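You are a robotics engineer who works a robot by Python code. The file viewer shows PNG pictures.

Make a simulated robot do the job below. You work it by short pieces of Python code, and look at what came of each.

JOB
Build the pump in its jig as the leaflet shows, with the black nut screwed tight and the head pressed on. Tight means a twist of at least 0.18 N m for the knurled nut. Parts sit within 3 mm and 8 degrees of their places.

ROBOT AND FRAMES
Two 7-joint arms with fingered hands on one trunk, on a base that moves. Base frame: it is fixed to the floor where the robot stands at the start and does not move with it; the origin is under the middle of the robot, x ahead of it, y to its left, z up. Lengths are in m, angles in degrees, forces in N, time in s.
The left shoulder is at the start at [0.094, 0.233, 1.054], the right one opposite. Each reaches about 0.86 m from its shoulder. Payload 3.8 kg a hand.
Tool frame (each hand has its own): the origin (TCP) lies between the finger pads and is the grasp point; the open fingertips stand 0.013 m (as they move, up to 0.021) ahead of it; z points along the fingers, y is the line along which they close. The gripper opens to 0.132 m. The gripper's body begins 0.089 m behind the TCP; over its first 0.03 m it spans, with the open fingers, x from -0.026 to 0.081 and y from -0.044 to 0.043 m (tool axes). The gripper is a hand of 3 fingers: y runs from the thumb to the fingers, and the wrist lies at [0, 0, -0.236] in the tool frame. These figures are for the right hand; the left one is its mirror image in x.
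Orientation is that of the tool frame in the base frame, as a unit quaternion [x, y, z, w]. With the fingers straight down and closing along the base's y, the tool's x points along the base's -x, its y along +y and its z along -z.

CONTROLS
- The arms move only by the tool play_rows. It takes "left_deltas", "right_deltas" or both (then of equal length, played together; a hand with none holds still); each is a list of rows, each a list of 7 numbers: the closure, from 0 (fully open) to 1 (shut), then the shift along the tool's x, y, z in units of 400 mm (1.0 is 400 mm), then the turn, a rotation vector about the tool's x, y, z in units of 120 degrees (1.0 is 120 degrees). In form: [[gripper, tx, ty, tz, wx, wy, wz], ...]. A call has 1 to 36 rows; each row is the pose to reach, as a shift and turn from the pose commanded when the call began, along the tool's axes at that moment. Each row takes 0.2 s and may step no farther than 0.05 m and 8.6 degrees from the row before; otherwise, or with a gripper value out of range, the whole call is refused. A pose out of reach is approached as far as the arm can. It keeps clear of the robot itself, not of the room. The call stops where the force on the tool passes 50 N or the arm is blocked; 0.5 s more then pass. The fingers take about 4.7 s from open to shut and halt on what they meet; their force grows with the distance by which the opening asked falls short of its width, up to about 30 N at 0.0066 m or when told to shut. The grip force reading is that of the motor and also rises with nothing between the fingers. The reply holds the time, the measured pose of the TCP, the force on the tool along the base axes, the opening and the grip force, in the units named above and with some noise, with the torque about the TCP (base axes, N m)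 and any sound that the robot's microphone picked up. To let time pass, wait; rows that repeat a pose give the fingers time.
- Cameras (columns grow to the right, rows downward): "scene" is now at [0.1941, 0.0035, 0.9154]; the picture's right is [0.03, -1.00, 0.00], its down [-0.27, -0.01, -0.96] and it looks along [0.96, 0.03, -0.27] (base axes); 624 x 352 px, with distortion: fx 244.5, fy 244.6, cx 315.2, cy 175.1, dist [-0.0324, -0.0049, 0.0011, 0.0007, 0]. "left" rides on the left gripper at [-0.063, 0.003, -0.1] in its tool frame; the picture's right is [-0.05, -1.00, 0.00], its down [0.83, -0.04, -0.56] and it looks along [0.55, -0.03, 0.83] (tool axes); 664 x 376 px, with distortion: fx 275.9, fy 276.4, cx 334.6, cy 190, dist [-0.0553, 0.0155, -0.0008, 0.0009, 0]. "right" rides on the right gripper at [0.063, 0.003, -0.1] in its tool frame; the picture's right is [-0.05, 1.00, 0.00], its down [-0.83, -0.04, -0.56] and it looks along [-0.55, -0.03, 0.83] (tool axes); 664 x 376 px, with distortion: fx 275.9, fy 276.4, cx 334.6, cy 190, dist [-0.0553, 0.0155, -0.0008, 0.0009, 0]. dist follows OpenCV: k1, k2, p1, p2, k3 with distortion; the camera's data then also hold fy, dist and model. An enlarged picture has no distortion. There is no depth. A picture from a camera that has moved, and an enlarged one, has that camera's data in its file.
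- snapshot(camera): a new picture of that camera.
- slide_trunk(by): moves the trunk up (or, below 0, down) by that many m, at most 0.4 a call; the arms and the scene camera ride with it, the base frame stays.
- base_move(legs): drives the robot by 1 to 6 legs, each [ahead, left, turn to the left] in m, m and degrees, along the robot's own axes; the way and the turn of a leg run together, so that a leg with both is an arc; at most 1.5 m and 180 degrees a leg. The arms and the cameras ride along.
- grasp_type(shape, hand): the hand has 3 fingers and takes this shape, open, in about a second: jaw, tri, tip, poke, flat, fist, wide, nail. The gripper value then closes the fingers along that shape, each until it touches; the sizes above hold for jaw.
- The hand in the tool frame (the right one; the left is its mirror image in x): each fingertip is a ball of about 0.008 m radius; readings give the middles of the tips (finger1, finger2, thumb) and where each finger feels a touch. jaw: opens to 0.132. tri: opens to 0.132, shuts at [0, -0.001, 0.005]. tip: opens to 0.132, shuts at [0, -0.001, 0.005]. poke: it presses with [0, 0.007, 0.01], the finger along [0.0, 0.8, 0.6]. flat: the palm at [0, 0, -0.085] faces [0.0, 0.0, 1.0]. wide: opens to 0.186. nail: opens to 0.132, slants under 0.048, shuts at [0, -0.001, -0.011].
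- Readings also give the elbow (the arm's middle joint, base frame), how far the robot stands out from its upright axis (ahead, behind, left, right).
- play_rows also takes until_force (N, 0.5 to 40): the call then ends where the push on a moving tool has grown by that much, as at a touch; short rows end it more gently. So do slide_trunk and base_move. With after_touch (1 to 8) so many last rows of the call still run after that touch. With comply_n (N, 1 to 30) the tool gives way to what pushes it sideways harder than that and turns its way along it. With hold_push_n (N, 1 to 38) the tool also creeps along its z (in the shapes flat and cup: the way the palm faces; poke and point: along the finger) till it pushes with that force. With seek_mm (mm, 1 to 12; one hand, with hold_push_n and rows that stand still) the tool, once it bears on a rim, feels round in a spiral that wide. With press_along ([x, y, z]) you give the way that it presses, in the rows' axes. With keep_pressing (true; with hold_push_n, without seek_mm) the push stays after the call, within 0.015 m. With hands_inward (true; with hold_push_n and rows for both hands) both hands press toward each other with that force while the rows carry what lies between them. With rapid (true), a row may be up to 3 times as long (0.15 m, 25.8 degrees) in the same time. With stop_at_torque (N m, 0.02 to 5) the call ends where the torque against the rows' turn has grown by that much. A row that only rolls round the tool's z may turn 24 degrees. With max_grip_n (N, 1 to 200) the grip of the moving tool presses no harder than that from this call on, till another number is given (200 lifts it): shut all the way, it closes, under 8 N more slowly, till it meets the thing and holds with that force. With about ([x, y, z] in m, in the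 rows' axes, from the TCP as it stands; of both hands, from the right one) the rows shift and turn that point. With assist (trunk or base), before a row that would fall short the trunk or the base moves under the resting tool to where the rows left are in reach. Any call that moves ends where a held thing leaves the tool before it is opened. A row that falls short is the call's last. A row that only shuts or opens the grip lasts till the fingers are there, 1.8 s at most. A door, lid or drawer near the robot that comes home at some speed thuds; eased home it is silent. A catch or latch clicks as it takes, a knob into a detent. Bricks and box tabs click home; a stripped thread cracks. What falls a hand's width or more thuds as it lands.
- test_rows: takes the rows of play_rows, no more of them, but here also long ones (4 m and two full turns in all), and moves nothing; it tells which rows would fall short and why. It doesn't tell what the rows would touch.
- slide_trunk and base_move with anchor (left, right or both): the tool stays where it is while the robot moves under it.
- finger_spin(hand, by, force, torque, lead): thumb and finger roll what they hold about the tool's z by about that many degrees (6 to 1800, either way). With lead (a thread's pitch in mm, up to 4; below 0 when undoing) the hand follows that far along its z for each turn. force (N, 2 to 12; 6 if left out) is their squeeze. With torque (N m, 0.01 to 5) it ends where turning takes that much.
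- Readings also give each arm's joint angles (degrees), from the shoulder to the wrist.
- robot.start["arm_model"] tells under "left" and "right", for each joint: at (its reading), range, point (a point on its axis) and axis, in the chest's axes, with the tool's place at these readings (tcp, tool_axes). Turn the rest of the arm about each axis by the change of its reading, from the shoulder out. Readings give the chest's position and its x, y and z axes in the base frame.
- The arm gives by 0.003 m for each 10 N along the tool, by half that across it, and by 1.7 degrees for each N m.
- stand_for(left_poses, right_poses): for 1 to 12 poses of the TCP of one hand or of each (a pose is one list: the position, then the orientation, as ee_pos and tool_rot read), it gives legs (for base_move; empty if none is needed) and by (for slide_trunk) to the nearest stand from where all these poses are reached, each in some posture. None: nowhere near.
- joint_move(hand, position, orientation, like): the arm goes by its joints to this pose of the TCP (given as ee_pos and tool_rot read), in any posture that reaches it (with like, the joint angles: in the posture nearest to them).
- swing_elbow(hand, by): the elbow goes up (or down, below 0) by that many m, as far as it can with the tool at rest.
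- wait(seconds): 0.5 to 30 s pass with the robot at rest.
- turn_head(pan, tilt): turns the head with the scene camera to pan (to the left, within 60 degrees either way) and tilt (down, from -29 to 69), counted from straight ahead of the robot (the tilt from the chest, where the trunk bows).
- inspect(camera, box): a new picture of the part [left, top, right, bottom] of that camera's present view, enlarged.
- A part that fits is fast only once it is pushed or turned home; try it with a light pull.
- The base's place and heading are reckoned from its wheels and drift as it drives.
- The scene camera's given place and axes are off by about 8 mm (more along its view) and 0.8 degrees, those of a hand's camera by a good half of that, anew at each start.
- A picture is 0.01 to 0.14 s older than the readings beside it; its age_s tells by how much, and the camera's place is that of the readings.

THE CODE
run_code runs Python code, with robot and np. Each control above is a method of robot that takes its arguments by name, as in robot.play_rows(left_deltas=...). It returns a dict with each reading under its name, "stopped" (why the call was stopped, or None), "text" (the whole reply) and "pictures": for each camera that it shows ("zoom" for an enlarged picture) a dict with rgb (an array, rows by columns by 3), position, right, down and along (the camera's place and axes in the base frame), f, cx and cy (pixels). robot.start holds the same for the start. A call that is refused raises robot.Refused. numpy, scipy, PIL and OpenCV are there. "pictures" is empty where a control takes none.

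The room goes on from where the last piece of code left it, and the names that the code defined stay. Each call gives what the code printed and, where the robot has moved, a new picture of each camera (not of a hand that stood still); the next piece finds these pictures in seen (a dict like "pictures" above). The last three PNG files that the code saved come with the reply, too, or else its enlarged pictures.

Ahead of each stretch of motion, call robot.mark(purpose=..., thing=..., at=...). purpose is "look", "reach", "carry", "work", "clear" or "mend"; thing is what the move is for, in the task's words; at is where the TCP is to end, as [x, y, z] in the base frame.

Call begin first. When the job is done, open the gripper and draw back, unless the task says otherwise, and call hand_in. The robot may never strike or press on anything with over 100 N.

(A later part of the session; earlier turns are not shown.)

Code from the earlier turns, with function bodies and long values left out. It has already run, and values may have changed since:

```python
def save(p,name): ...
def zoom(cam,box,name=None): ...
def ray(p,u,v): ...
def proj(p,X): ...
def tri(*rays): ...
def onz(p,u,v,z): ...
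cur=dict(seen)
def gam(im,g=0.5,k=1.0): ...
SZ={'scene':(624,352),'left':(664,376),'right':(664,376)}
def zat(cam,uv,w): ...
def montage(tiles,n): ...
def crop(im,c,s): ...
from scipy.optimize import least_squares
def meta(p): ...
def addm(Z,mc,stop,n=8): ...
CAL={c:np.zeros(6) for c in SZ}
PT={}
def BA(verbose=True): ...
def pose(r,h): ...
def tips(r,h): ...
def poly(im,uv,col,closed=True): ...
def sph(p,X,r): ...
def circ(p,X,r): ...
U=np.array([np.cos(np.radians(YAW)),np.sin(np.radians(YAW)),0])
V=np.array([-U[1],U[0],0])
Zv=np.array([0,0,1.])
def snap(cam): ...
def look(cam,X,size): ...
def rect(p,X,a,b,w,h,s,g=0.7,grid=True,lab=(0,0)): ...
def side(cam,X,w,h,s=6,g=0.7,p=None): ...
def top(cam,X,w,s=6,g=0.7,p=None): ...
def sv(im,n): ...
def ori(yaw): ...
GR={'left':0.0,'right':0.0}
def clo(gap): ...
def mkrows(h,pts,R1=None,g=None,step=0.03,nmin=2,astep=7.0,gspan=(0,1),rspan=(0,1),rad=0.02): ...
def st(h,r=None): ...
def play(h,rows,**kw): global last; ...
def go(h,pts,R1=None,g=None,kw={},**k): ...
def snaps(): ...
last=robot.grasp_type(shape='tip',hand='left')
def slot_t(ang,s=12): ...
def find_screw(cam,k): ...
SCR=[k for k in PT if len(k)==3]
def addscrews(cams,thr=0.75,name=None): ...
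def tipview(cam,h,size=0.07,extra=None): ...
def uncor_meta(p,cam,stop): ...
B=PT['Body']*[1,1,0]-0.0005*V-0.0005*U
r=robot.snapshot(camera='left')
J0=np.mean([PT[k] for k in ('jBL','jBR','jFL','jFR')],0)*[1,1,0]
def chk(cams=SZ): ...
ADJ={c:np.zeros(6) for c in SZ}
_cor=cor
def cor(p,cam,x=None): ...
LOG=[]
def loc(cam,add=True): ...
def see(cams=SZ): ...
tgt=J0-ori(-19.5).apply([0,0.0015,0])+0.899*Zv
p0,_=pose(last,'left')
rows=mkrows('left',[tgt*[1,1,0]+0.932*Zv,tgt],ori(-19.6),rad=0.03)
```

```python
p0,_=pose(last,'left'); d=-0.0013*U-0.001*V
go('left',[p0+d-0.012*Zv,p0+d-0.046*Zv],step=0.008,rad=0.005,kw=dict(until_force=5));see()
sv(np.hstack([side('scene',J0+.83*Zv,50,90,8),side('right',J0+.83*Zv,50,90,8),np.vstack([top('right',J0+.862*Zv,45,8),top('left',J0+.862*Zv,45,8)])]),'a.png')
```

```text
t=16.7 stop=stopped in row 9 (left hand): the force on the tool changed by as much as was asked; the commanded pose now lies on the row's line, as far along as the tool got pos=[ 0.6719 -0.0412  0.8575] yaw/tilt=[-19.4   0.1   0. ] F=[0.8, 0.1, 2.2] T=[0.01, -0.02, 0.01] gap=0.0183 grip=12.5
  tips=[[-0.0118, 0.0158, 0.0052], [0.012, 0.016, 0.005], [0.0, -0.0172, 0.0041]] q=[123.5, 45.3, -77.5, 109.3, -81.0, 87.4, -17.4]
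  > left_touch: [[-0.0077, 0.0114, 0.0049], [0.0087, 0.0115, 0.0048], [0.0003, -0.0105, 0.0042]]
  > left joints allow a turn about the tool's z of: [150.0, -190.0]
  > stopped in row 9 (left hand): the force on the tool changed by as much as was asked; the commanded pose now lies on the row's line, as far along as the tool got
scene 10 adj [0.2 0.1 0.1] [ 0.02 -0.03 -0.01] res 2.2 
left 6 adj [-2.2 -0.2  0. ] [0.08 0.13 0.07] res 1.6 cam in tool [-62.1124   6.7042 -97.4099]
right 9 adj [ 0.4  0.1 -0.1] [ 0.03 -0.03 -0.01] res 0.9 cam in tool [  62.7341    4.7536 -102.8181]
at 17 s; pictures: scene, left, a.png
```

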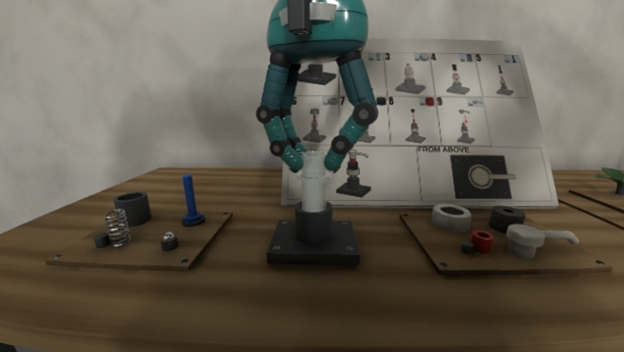

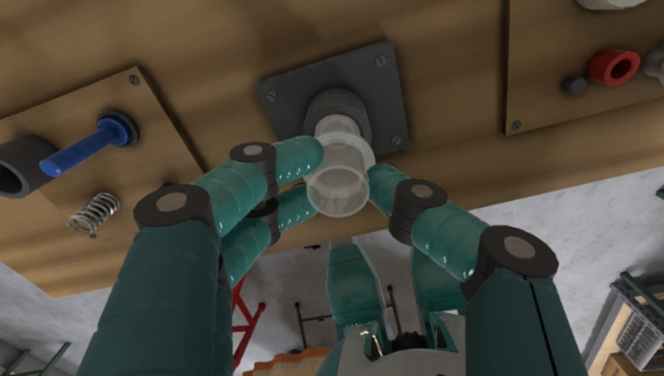

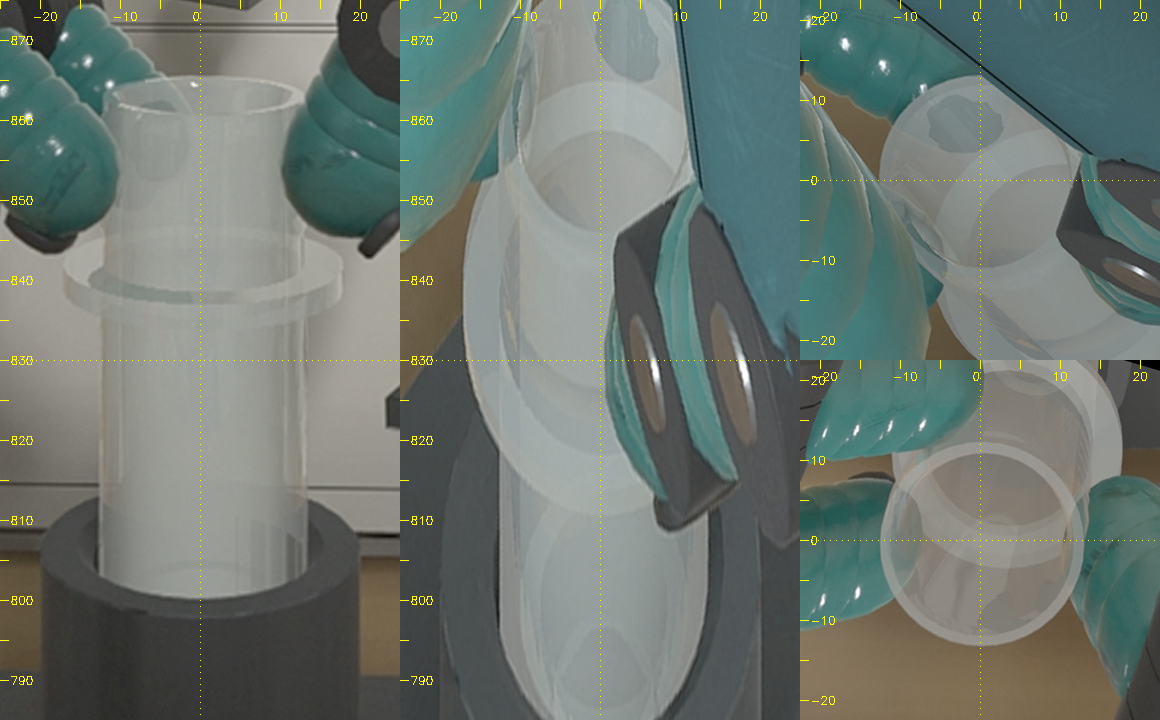

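```python
OFF={'left':np.array([-62.7,5.9,-96.8])/1000,'right':np.array([62.8,4.7,-102.8])/1000}
def tcp(h):
    p,R=pose(last,h); return cor(cur[h],h)['position']-R.apply(OFF[h])
def bias(h): return pose(last,h)[0]-tcp(h)   # reading minus what the cameras say
p0,_=pose(last,'left')
robot.mark(purpose='clear',thing='pump body',at=list(p0+0.035*Zv))
play('left',[[0.72,0,0,0,0,0,0]])
BL=PT['Ball']*[1,1,0]
tgt=BL-ori(25).apply([0,0.004,0])+0.808*Zv
robot.mark(purpose='reach',thing='ball',at=list(tgt-0.0225*Zv))
go('left',[p0+0.04*Zv,tgt*[1,1,0]+0.88*Zv,tgt],ori(25),0.83,rad=0.03,gspan=(0.35,0.9),rspan=(0.12,0.8));see()
print(bias('left'))
sv(np.hstack([side('scene',BL+.795*Zv,60,60,8),top('left',BL+.7795*Zv,40,12)]),'a.png')
sv(montage([tipview('left','left'),tipview('scene','left')],2),'b.png')
```

```text
t=17.9 stop=None pos=[ 0.6728 -0.0407  0.8582] yaw/tilt=[-19.6   0.1   0. ] F=[0.4, 0.6, -0.3] T=[0.0, -0.02, -0.03] gap=0.036 grip=0.0
  tips=[[-0.0125, 0.0259, 0.0047], [0.0128, 0.0255, 0.005], [-0.0002, -0.0273, 0.0042]] q=[123.4, 45.3, -77.6, 109.3, -81.1, 87.4, -17.4]
  > left_mean force: [0.22, -0.15, 1.3]
  > right_mean force: [-0.06, -0.21, 0.04]
  > left joints allow a turn about the tool's z of: [150.0, -190.0]
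t=21.3 stop=None pos=[0.6788 0.1095 0.806 ] yaw/tilt=[25.4 -0.  -0.2] F=[0.5, -1.1, 0.6] T=[0.03, -0.01, 0.02] gap=0.023 grip=0.0
  tips=[[-0.0122, 0.0185, 0.0044], [0.0122, 0.0206, 0.0052], [0.0003, -0.02, 0.004]] q=[113.7, 71.7, -80.9, 129.0, -87.2, 80.7, 19.2]
  > left joints allow a turn about the tool's z of: [190.0, -150.0]
scene 10 adj [0.1 0.1 0.1] [ 0.01 -0.02 -0.01] res 2.4 
left 5 adj [-1.7  0.2 -0.2] [ 0.05  0.06 -0.1 ] res 1.5 cam in tool [-62.2635   4.7256 -97.3536]
right 9 adj [ 0.4  0.2 -0. ] [ 0.02 -0.04 -0.01] res 0.8 cam in tool [  62.8057    4.766  -102.8122]
[ 0.0001  0.0012 -0.0006]
at 21 s; pictures: scene, left, a.png, b.png
```

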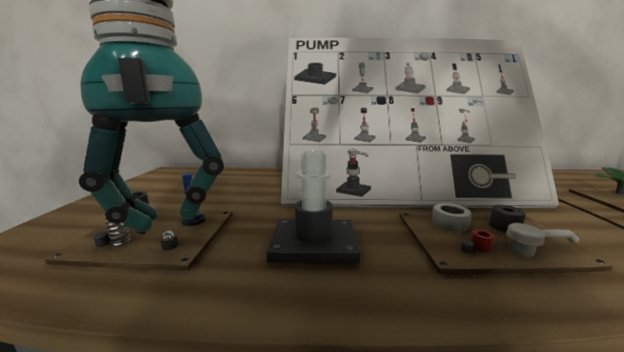

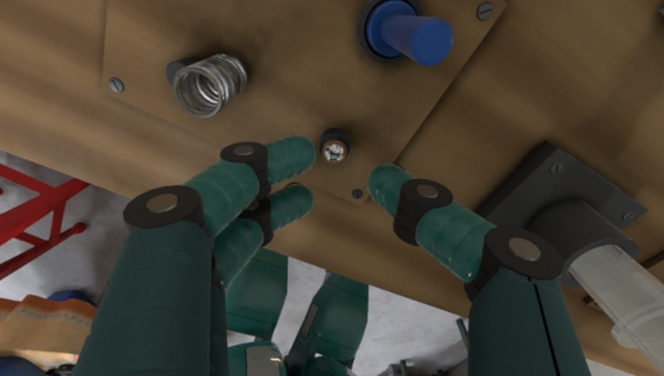

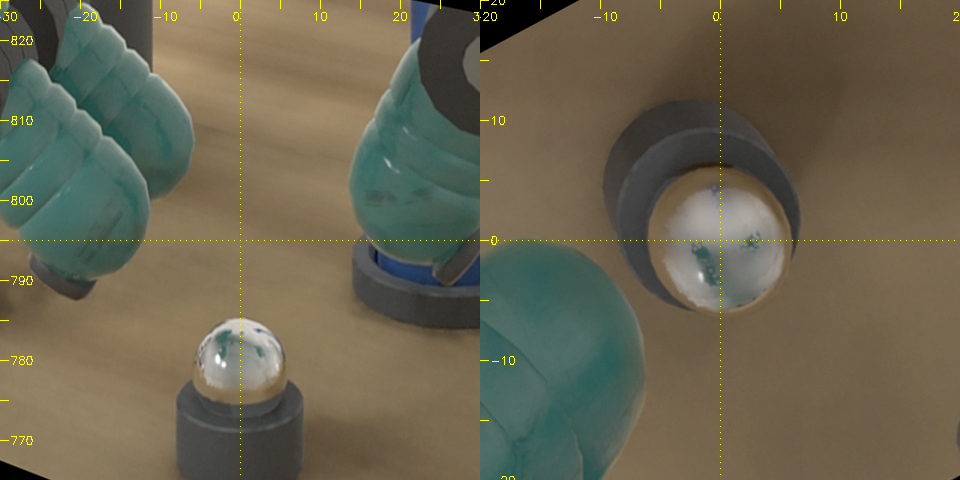

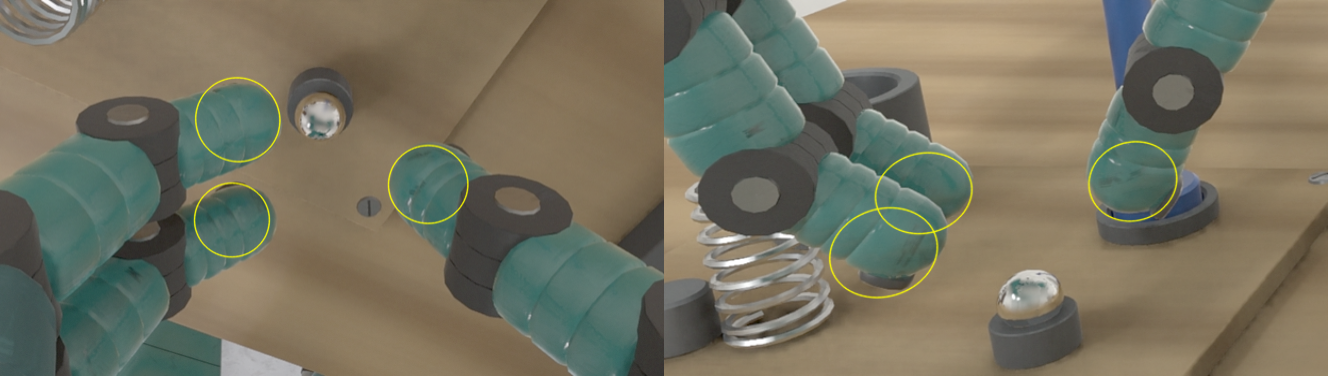

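```python
def gow(h,pts,*a,**k):
    b=bias(h); return go(h,[np.array(p)+b for p in pts],*a,**k)
def intool(h,X): return pose(last,h)[1].inv().apply(np.array(X)-tcp(h))*1000
tgt=BL-ori(25).apply([0,0.004,0])+0.7853*Zv
gow('left',[tgt+0.008*Zv,tgt],None,0.89,step=0.008,rad=0.006);see(['left','scene'])
print('ball in tool',intool('left',BL+.779*Zv))
sv(np.hstack([side('scene',BL+.785*Zv,50,40,12),top('left',BL+.779*Zv,40,12)]),'a.png')
```

```text
t=22.8 stop=None pos=[0.6845 0.1076 0.7852] yaw/tilt=[25.4 -0.  -0.2] F=[-0.3, 0.4, -0.1] T=[-0.01, -0.04, 0.02] gap=0.0131 grip=0.1
  tips=[[-0.0121, 0.014, 0.005], [0.0115, 0.0155, 0.0044], [-0.0003, -0.016, 0.0038]] q=[111.3, 70.6, -82.1, 127.8, -90.3, 79.2, 18.8]
  > left joints allow a turn about the tool's z of: [190.0, -150.0]
left 4 adj [-2.2  0.9  1. ] [ 0.02 -0.04  0.03] res 1.9 cam in tool [-61.9299   6.0595 -97.4676]
scene 10 adj [0.1 0.1 0.1] [ 0.01 -0.02 -0.01] res 2.5 
ball in tool [1.4225 5.254  6.8473]
at 23 s; pictures: scene, left, a.png
```

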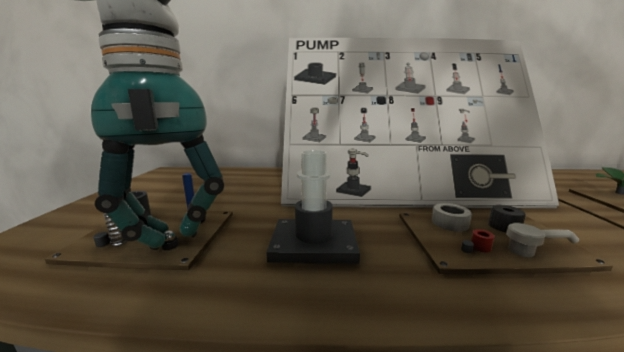

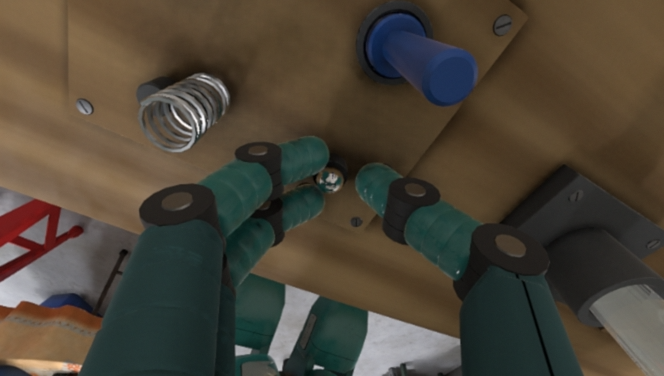

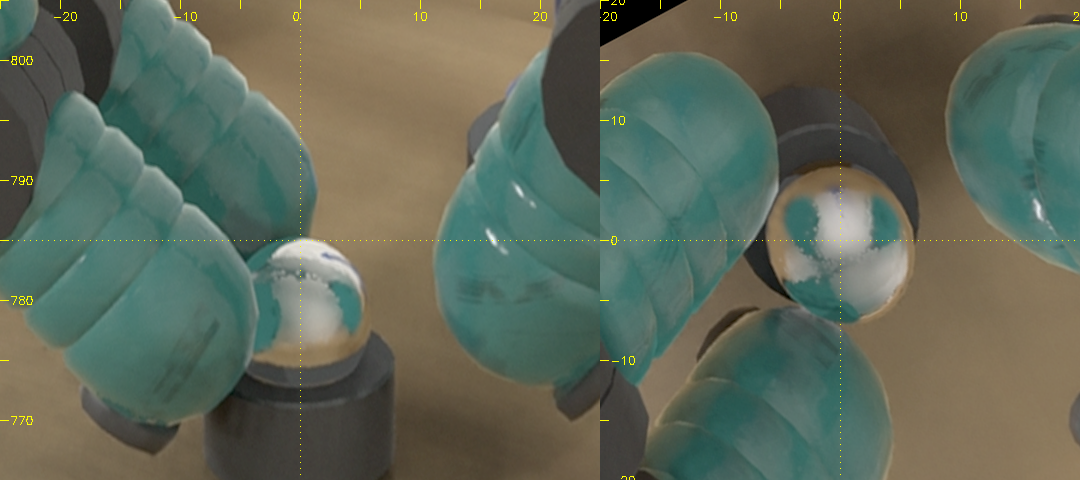

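```python
d=list(np.array([0.0011,0.0012,0.0005])/0.4)
play('left',[[0.89]+d+[0,0,0],[1.0]+d+[0,0,0]],max_grip_n=5);see(['left','scene'])
print('ball in tool',intool('left',BL+.779*Zv))
sv(np.hstack([side('scene',BL+.785*Zv,50,40,12),top('left',BL+.779*Zv,40,12)]),'a.png')
```

```text
t=24.1 stop=None pos=[0.6832 0.1099 0.7859] yaw/tilt=[25.4 -0.  -0.2] F=[-0.7, 0.7, 1.5] T=[-0.01, -0.01, -0.01] gap=0.0027 grip=2.4
  tips=[[-0.0127, 0.0061, 0.0045], [0.0115, 0.0101, 0.0053], [0.0007, -0.01, 0.0028]] q=[111.9, 71.0, -83.2, 128.3, -90.4, 78.4, 18.9]
  > left_touch: [-, [0.0054, 0.0067, 0.0093], [0.001, -0.0011, 0.0058]]
  > left joints allow a turn about the tool's z of: [190.0, -150.0]
left 3 adj [-1.6  0.4 -0.4] [-0.04  0.02 -0.01] res 0.2 cam in tool [-61.4797   5.945  -96.7794]
scene 10 adj [0.2 0.1 0.1] [ 0.02 -0.03 -0.01] res 2.2 
ball in tool [0.2982 2.8167 6.8689]
at 24 s; pictures: scene, left, a.png
```

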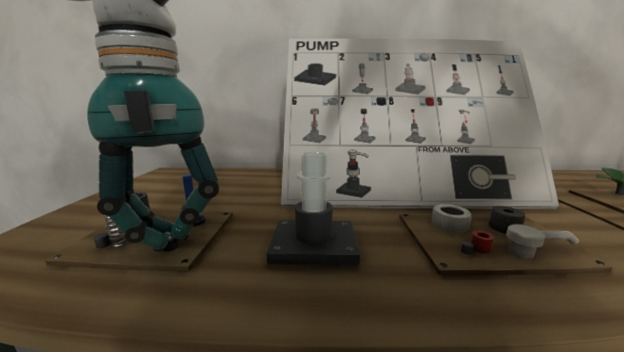

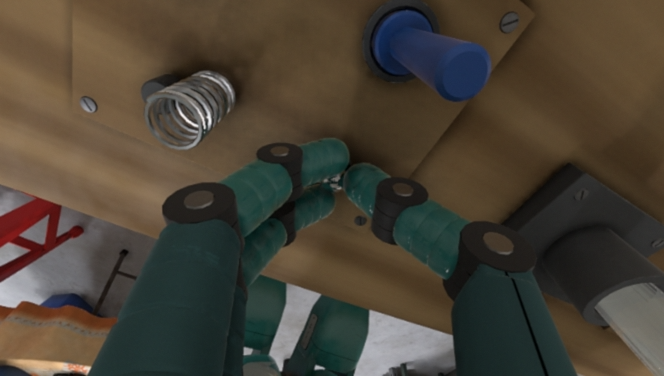

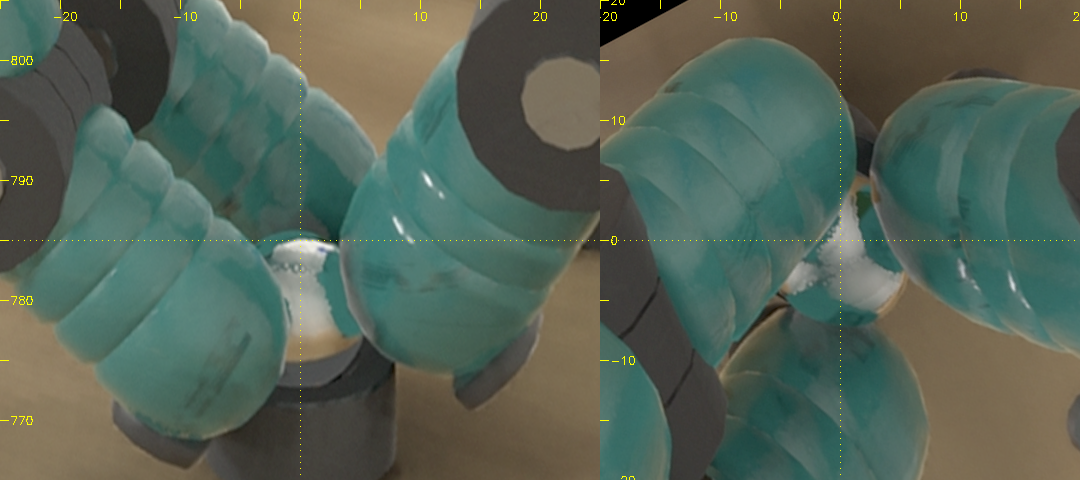

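```python
robot.mark(purpose='carry',thing='ball',at=list(J0+0.877*Zv))
play('left',[[1.0,0,0,-z/0.4,0,0,0] for z in (0.001,0.003,0.005)]);see(['left','scene'])
sv(np.hstack([side('scene',BL+.79*Zv,50,40,12),top('left',BL+.784*Zv,40,12)]),'a.png')
```

```text
t=25.2 stop=None pos=[0.6834 0.1088 0.79  ] yaw/tilt=[25.4 -0.1 -0.2] F=[0.2, -0.1, 0.1] T=[0.01, 0.0, -0.02] gap=0.0002 grip=2.4
  tips=[[-0.0114, 0.0045, 0.0037], [0.0124, 0.0051, 0.0045], [0.0004, -0.0084, 0.0031]] q=[112.3, 71.1, -82.8, 128.4, -89.8, 78.8, 18.9]
  > left joints allow a turn about the tool's z of: [190.0, -150.0]
left 4 adj [-0.5  0.1  1.5] [0.03 0.07 0.03] res 1.4 cam in tool [-61.2645   6.3138 -96.9827]
scene 10 adj [0.1 0.1 0. ] [ 0.02 -0.03 -0.01] res 2.1
at 25 s; pictures: scene, left, a.png
```

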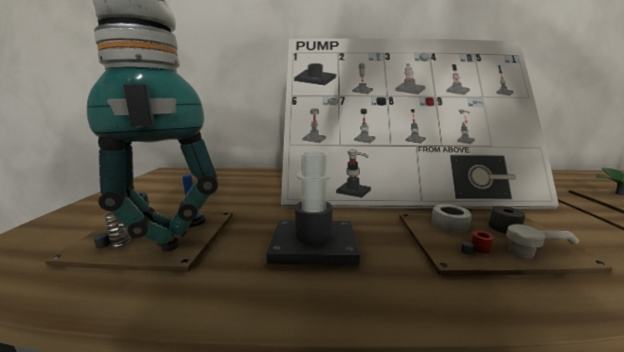

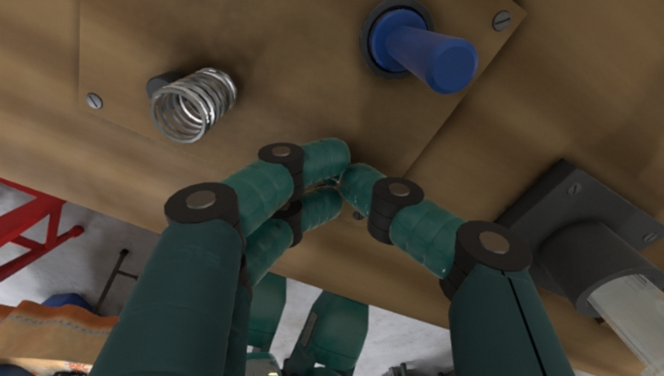

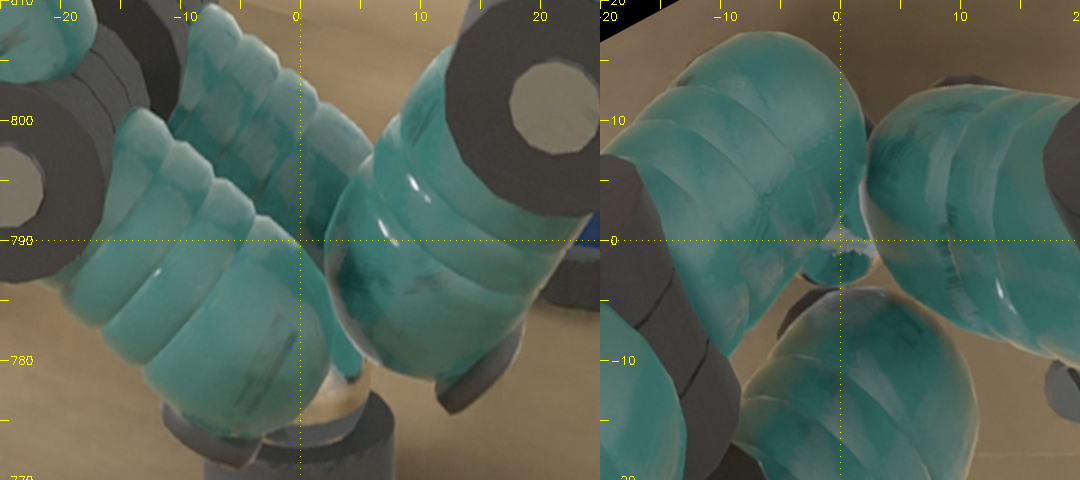

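```python
tgt=BL-pose(last,'left')[1].apply([0.006,-0.0005,0])+0.7838*Zv
robot.mark(purpose='mend',thing='ball',at=list(tgt))
b=bias('left')
GR['left']=0.88
rows=[[0.88,0,0,0,0,0,0]]+mkrows('left',[tgt+b],None,0.88,step=0.005)
play('left',rows,max_grip_n=8);see(['left','scene'])
print('ball in tool',intool('left',BL+.779*Zv))
sv(np.hstack([side('scene',BL+.785*Zv,50,40,12),top('left',BL+.779*Zv,40,12)]),'a.png')
```

```text
t=27.0 stop=None pos=[0.6878 0.1151 0.7834] yaw/tilt=[25.4 -0.  -0.2] F=[0.2, -0.3, 0.1] T=[-0.03, -0.01, -0.02] gap=0.015 grip=0.0
  tips=[[-0.012, 0.0154, 0.0048], [0.0117, 0.0156, 0.0061], [-0.0001, -0.0165, 0.0043]] q=[111.2, 71.8, -83.2, 127.7, -90.6, 78.2, 17.4]
  > left joints allow a turn about the tool's z of: [190.0, -150.0]
left 3 adj [-2.4  1.1 -0.6] [-0.04  0.   -0.02] res 0.1 cam in tool [-62.0618   5.7975 -96.7831]
scene 10 adj [0.1 0.1 0. ] [ 0.02 -0.03 -0.01] res 2.1 
ball in tool [ 6.651  -0.9078  4.3909]
at 27 s; pictures: scene, left, a.png
```

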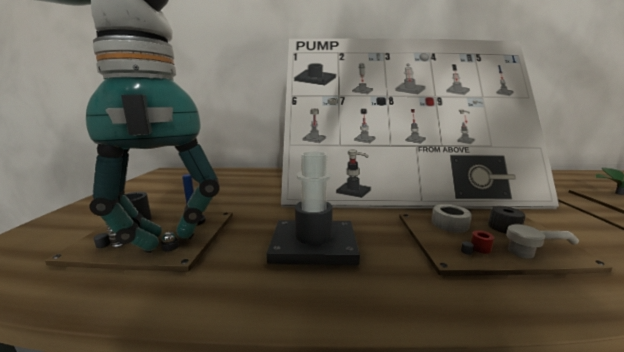

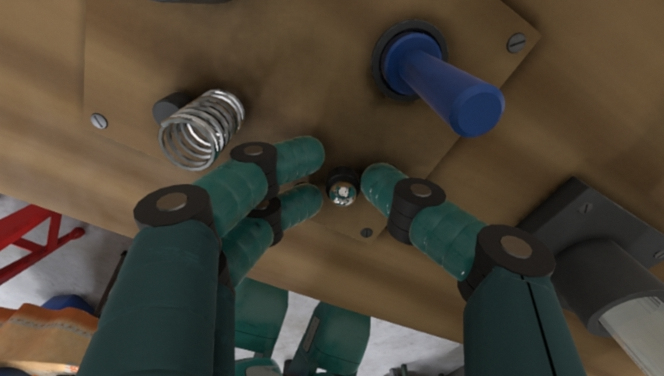

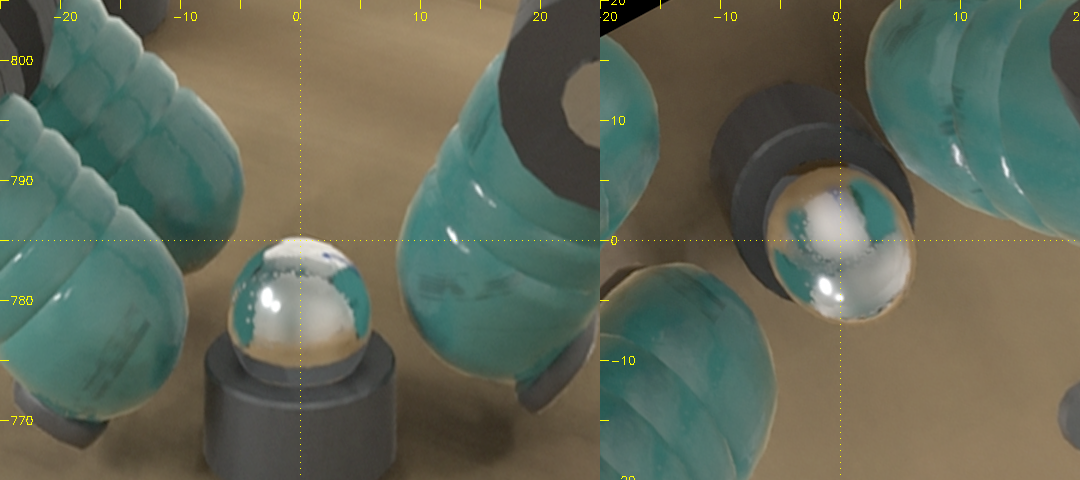

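```python
d=list(np.array([0.0013,-0.0004,-0.0003])/0.4)
play('left',[[0.88]+d+[0,0,0],[1.0]+d+[0,0,0]],max_grip_n=7.5);see(['left','scene'])
print('ball in tool',intool('left',BL+.779*Zv))
sv(np.hstack([side('scene',BL+.785*Zv,50,40,12),top('left',BL+.779*Zv,40,12)]),'a.png')
```

```text
t=28.6 stop=None pos=[0.6869 0.1134 0.7854] yaw/tilt=[25.4 -0.  -0.2] F=[0.6, -0.6, 1.4] T=[0.02, -0.02, 0.02] gap=0.0027 grip=7.4
  tips=[[-0.0117, 0.0027, 0.0028], [0.0122, 0.0105, 0.0058], [0.0005, -0.0099, 0.0026]] q=[111.4, 71.7, -83.1, 127.8, -90.5, 78.3, 17.7]
  > left_touch: [-, [0.0093, 0.0056, 0.0058], [0.0029, -0.0042, 0.0046]]
  > left joints allow a turn about the tool's z of: [190.0, -150.0]
left 3 adj [-0.7  0.3  0.4] [-0.03  0.01  0.02] res 0.2 cam in tool [-62.2812   6.2511 -96.0734]
scene 10 adj [0.1 0.1 0. ] [ 0.01 -0.02 -0.01] res 2.2 
ball in tool [5.5673 0.0624 5.6749]
at 29 s; pictures: scene, left, a.png
```

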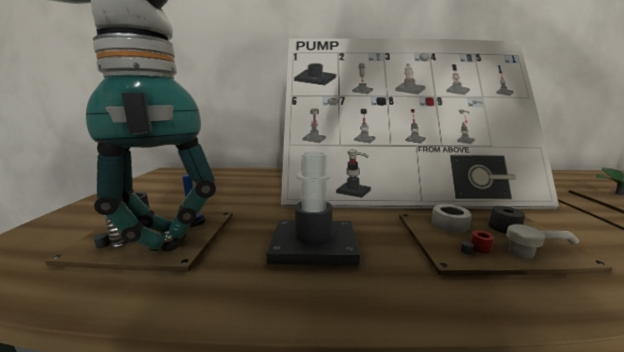

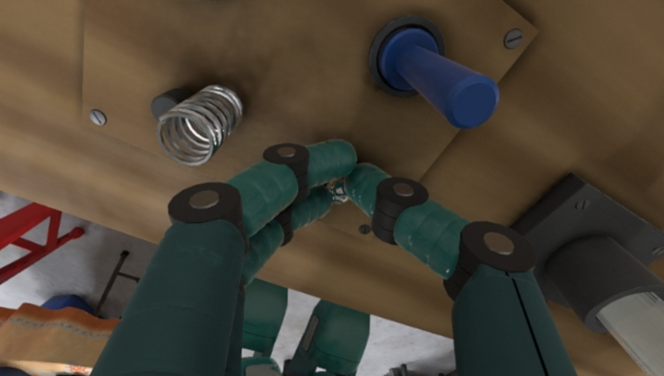

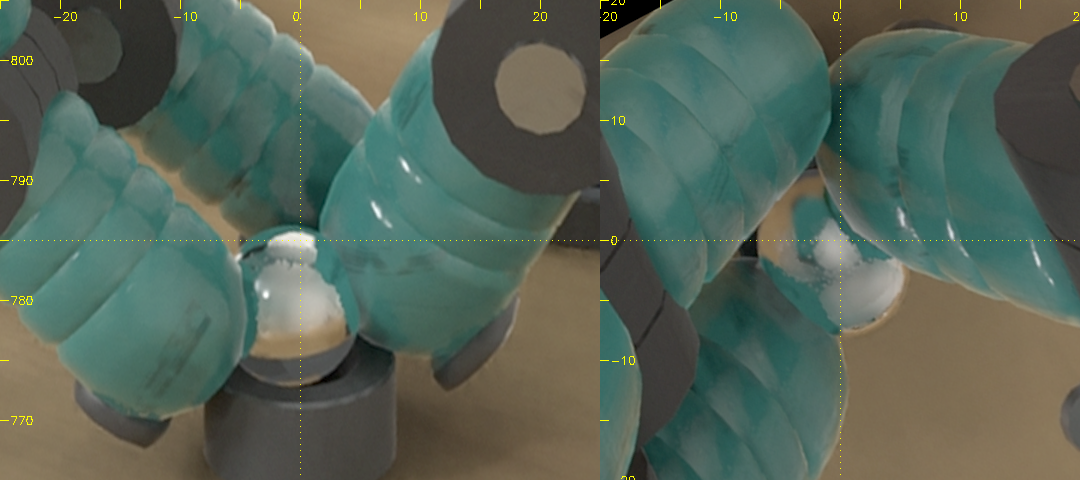

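```python
robot.mark(purpose='carry',thing='ball',at=list(J0+0.877*Zv))
play('left',[[1.0,0,0,-z/0.4,0,0,0] for z in (0.002,0.006)]);see(['left','scene'])
sv(np.hstack([side('scene',BL+.79*Zv,50,40,12),top('left',BL+.785*Zv,40,12)]),'a.png')
```

```text
t=29.2 stop=None pos=[0.6875 0.1139 0.7912] yaw/tilt=[25.4 -0.1 -0.2] F=[-0.2, 1.3, 0.5] T=[0.02, 0.03, 0.01] gap=0.0024 grip=7.6
  tips=[[-0.0117, 0.0027, 0.0028], [0.0124, 0.012, 0.0056], [-0.0002, -0.0102, 0.003]] q=[111.9, 71.9, -82.6, 127.9, -89.7, 78.8, 17.6]
  > left_touch: [-, [0.0091, 0.0064, 0.0056], [0.003, -0.004, 0.0045]]
  > left joints allow a turn about the tool's z of: [190.0, -150.0]
left 4 adj [-1.2  1.  -0.6] [ 0.03  0.05 -0.05] res 1.8 cam in tool [-61.5704   5.8658 -96.1433]
scene 10 adj [0.1 0.1 0.1] [ 0.01 -0.03 -0.01] res 1.6
at 29 s; pictures: scene, left, a.png
```

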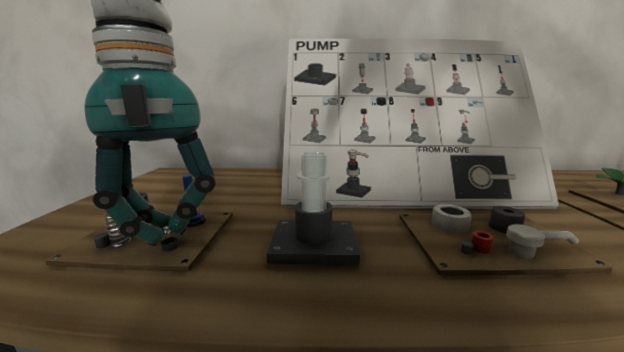

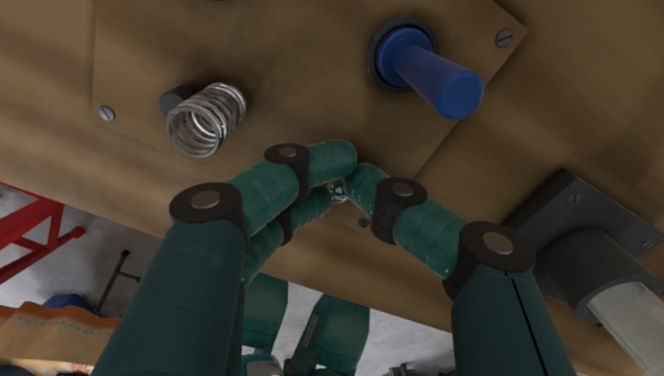

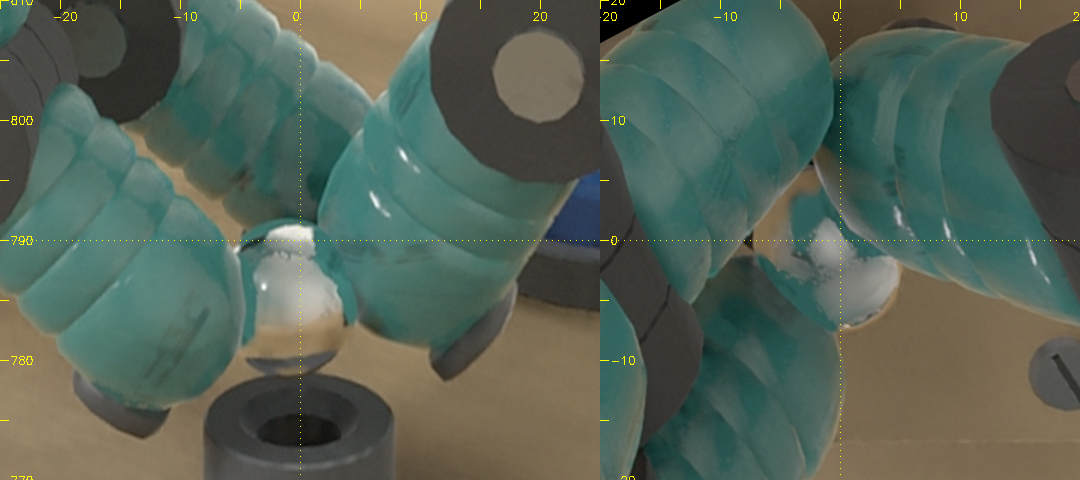

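```python
p0=tcp('left'); tgt=J0-ori(25).apply([0.0061,0.0012,0])+0.8795*Zv
gow('left',[p0*[1,1,0]+0.895*Zv,tgt+0.018*Zv,tgt],ori(25),step=0.03,rad=0.06);see()
print('jig in tool',intool('left',J0+.863*Zv))
sv(np.hstack([side('scene',J0+.87*Zv,50,40,10),top('left',J0+.874*Zv,40,10),top('right',J0+.874*Zv,40,10)]),'a.png')
```

```text
t=32.3 stop=None pos=[ 0.6766 -0.0372  0.8786] yaw/tilt=[24.8  0.   0.2] F=[0.8, 0.3, -0.6] T=[0.01, -0.02, -0.01] gap=0.0017 grip=7.6
  tips=[[-0.0117, 0.0027, 0.0028], [0.0124, 0.012, 0.0056], [-0.0005, -0.01, 0.0038]] q=[127.0, 46.7, -78.7, 108.4, -77.6, 87.4, 25.3]
  > left_touch: [-, [0.0084, 0.0063, 0.0058], [0.0037, -0.0037, 0.0063]]
  > left joints allow a turn about the tool's z of: [200.0, -150.0]
scene 10 adj [0.1 0.1 0.1] [ 0.02 -0.03 -0.01] res 2.0 
left 8 adj [-1.5  0.8 -0. ] [ 0.04 -0.   -0.03] res 13.3 cam in tool [-62.6515   5.7338 -96.1824]
right 9 adj [ 0.4  0.1 -0.1] [ 0.02 -0.04 -0.02] res 0.8 cam in tool [  62.798     4.698  -102.8241]
jig in tool [ 3.8642 -0.2609 14.9789]
at 32 s; pictures: scene, left, a.png
```

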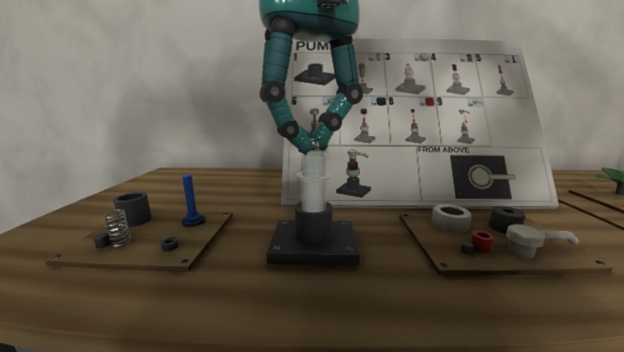

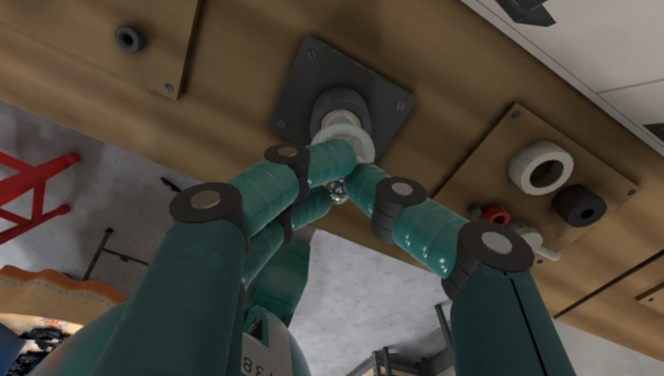

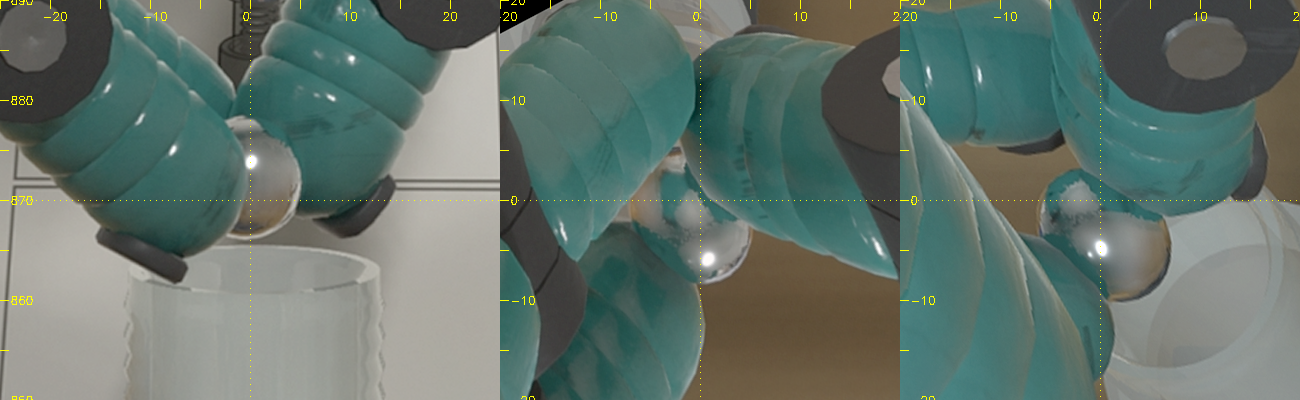

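```python
def dl(h,d): return [float(v) for v in pose(last,h)[1].inv().apply(d)/0.4]
d=dl('left',0.0022*U-0.001*V+0.0004*Zv)
play('left',[[1.0]+d+[0,0,0],[0.83]+d+[0,0,0]]);see()
sv(np.hstack([side('scene',J0+.835*Zv,50,90,7),top('left',J0+.80*Zv,45,14)]),'a.png')
SP=np.array([0.6994,0.1698,0])
sv(np.hstack([side('scene',SP+.787*Zv,40,50,10),side('right',SP+.787*Zv,40,50,10),top('right',SP+.802*Zv,50,10)]),'b.png')
```

```text
t=33.6 stop=None pos=[ 0.6792 -0.0393  0.878 ] yaw/tilt=[24.8  0.   0.2] F=[0.3, -0.5, -0.5] T=[0.05, -0.01, -0.01] gap=0.0219 grip=0.1
  tips=[[-0.0119, 0.0185, 0.0054], [0.0119, 0.019, 0.0051], [0.0, -0.0199, 0.0042]] q=[127.0, 46.5, -78.7, 107.9, -77.6, 87.4, 25.0]
  > left joints allow a turn about the tool's z of: [190.0, -150.0]
scene 10 adj [0.2 0.1 0. ] [ 0.02 -0.03 -0.  ] res 2.1 
left 6 adj [-2.2  1.1  1.2] [-0.02  0.08 -0.04] res 0.5 cam in tool [-62.1729   6.846  -96.8326]
right 9 adj [0.4 0.1 0. ] [ 0.02 -0.03 -0.01] res 0.9 cam in tool [  62.8016    4.7159 -102.7323]
at 34 s; pictures: scene, left, a.png, b.png
```

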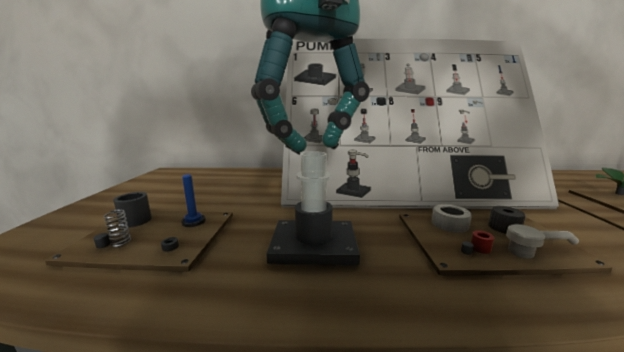

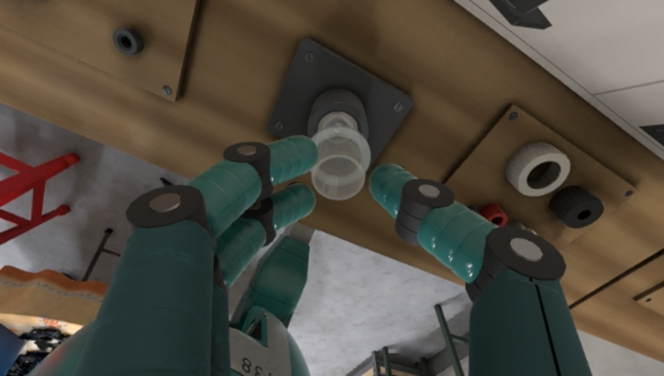

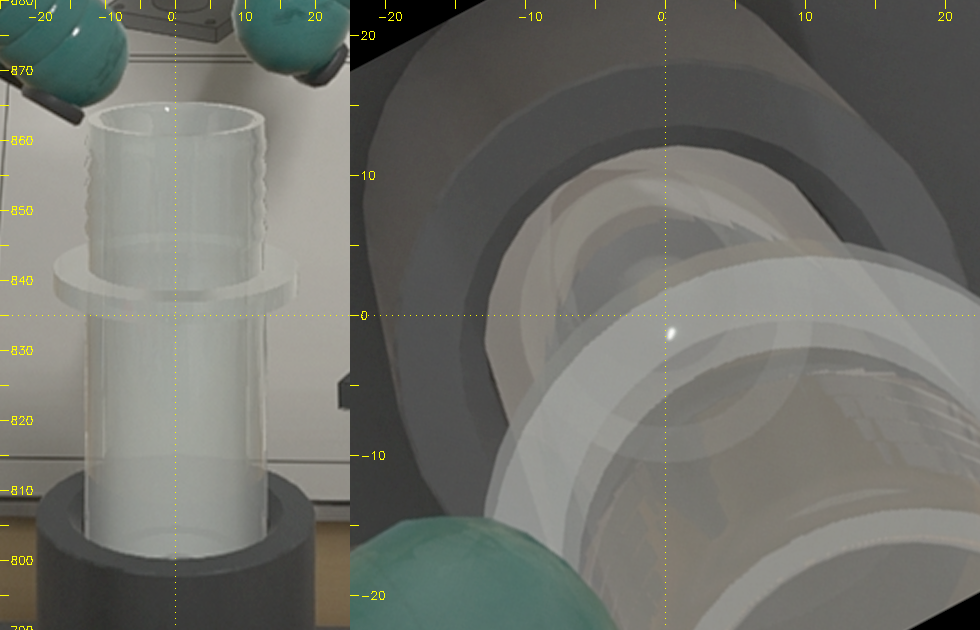

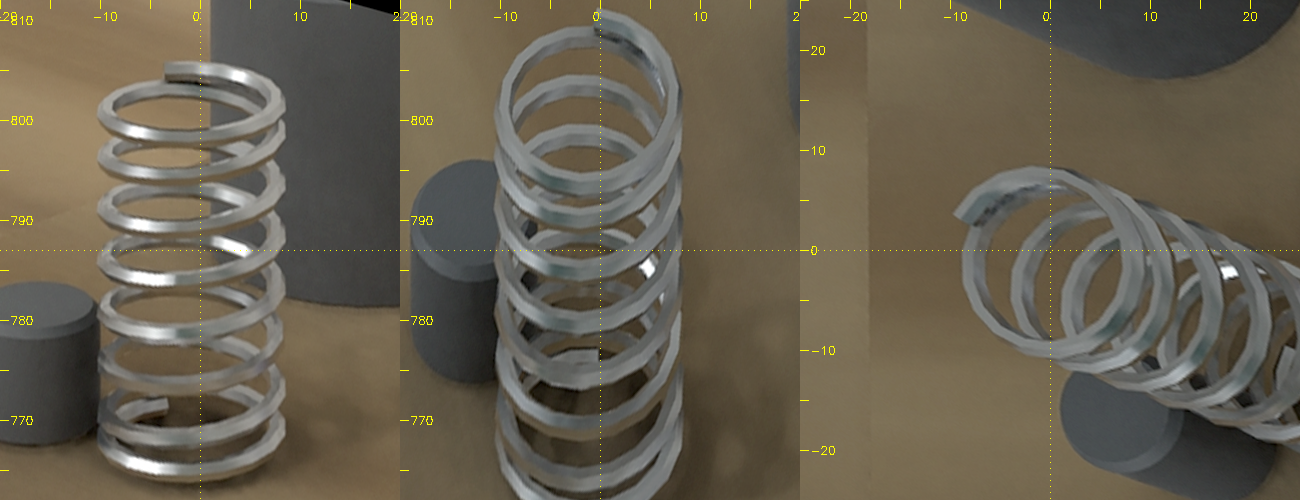

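```python
SP=SP-0.0013*U
p0=tcp('left'); tgt=SP-ori(25).apply([0,0.0023,0])+0.823*Zv
robot.mark(purpose='reach',thing='spring',at=list(tgt-0.0225*Zv))
gow('left',[p0+0.015*Zv+0.008*V,tgt+0.05*Zv,tgt],ori(25),0.81,rad=0.05);see()
print('spring in tool',intool('left',SP+.796*Zv))
sv(np.hstack([side('scene',SP+.805*Zv,60,60,8),top('left',SP+.801*Zv,40,12)]),'a.png')
```

```text
t=36.7 stop=None pos=[0.7004 0.1678 0.8248] yaw/tilt=[25.  -0.1  0.1] F=[0.2, -0.2, 0.9] T=[0.0, 0.04, 0.0] gap=0.0244 grip=0.0
  tips=[[-0.0121, 0.0201, 0.0047], [0.0118, 0.0192, 0.005], [0.0001, -0.0204, 0.0041]] q=[113.3, 83.2, -80.5, 129.0, -83.8, 80.9, 7.0]
  > left joints allow a turn about the tool's z of: [180.0, -160.0]
scene 10 adj [0.2 0.1 0.1] [ 0.01 -0.03 -0.01] res 2.1 
left 3 adj [-0.7  0.9 -0.1] [ 0.01 -0.09  0.02] res 0.9 cam in tool [-62.3734   5.2479 -96.1471]
right 9 adj [ 0.4  0.1 -0.1] [ 0.01 -0.04 -0.01] res 0.8 cam in tool [  62.8974    4.7426 -102.8078]
spring in tool [ 1.3932  3.3353 28.148 ]
at 37 s; pictures: scene, left, a.png
```

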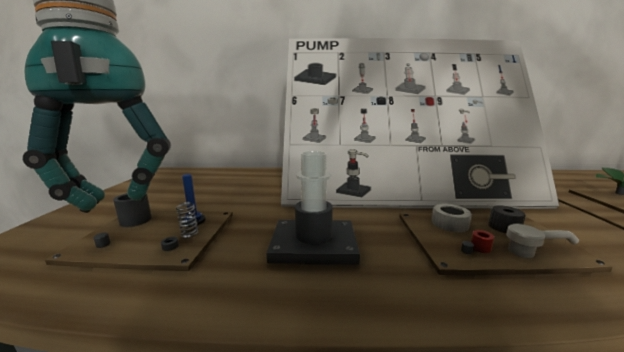

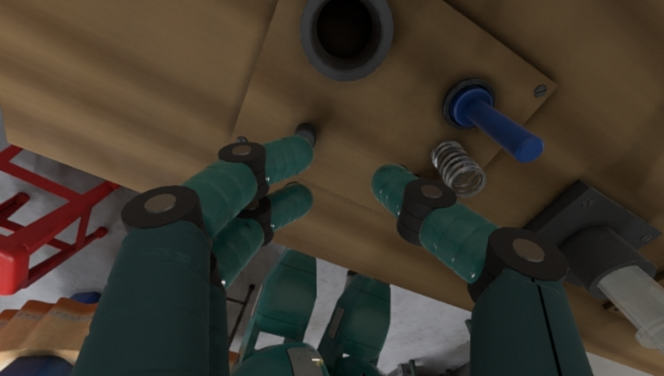

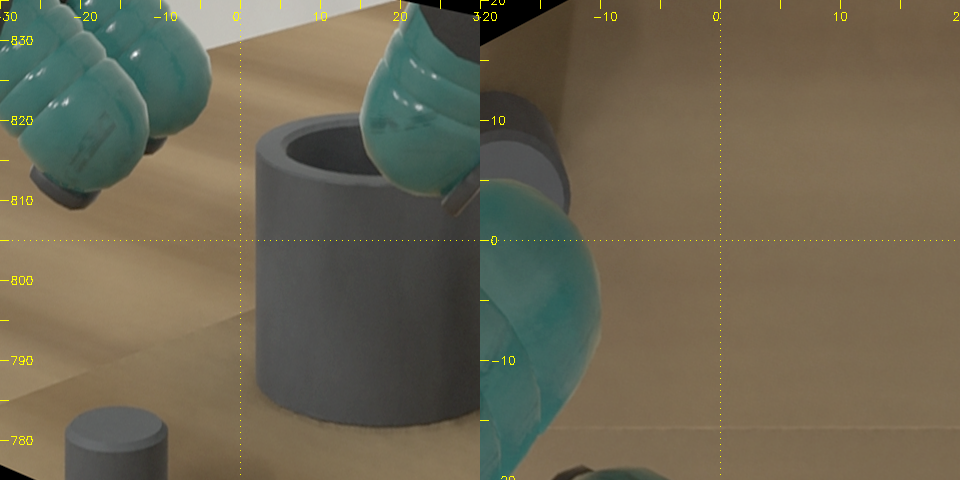

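```python
see()
X,e=tri(ray(cor(cur['scene'],'scene'),185,206),ray(cor(cur['left'],'left'),469,180));print(X,e)
SP=X*[1,1,0]
sv(np.hstack([side('scene',SP+.787*Zv,40,50,10),side('left',SP+.787*Zv,40,50,10),top('left',SP+.801*Zv,50,10)]),'a.png')
sv(np.hstack([cur['right']['rgb'],cur['left']['rgb']]),'b.png')
PS=PT['Piston']*[1,1,0]
print('piston rel',(PS-SP)@U,(PS-SP)@V,'ball stand',(BL-SP)@U,(BL-SP)@V)
```

```text
scene 10 adj [0.2 0.1 0.1] [ 0.01 -0.03 -0.01] res 2.1 
left 3 adj [-0.7  0.9 -0.1] [ 0.01 -0.09  0.02] res 0.9 cam in tool [-62.3734   5.2479 -96.1471]
right 9 adj [ 0.4  0.1 -0.1] [ 0.01 -0.04 -0.01] res 0.8 cam in tool [  62.9048    4.7914 -102.807 ]
[0.709  0.1015 0.8014] [0.000324129448627724, 0.0003241294486276919]
piston rel 0.028426727659458407 0.009340280033604808 ball stand -0.029494981287560104 0.005338332878189813
at 37 s; pictures: a.png, b.png
```

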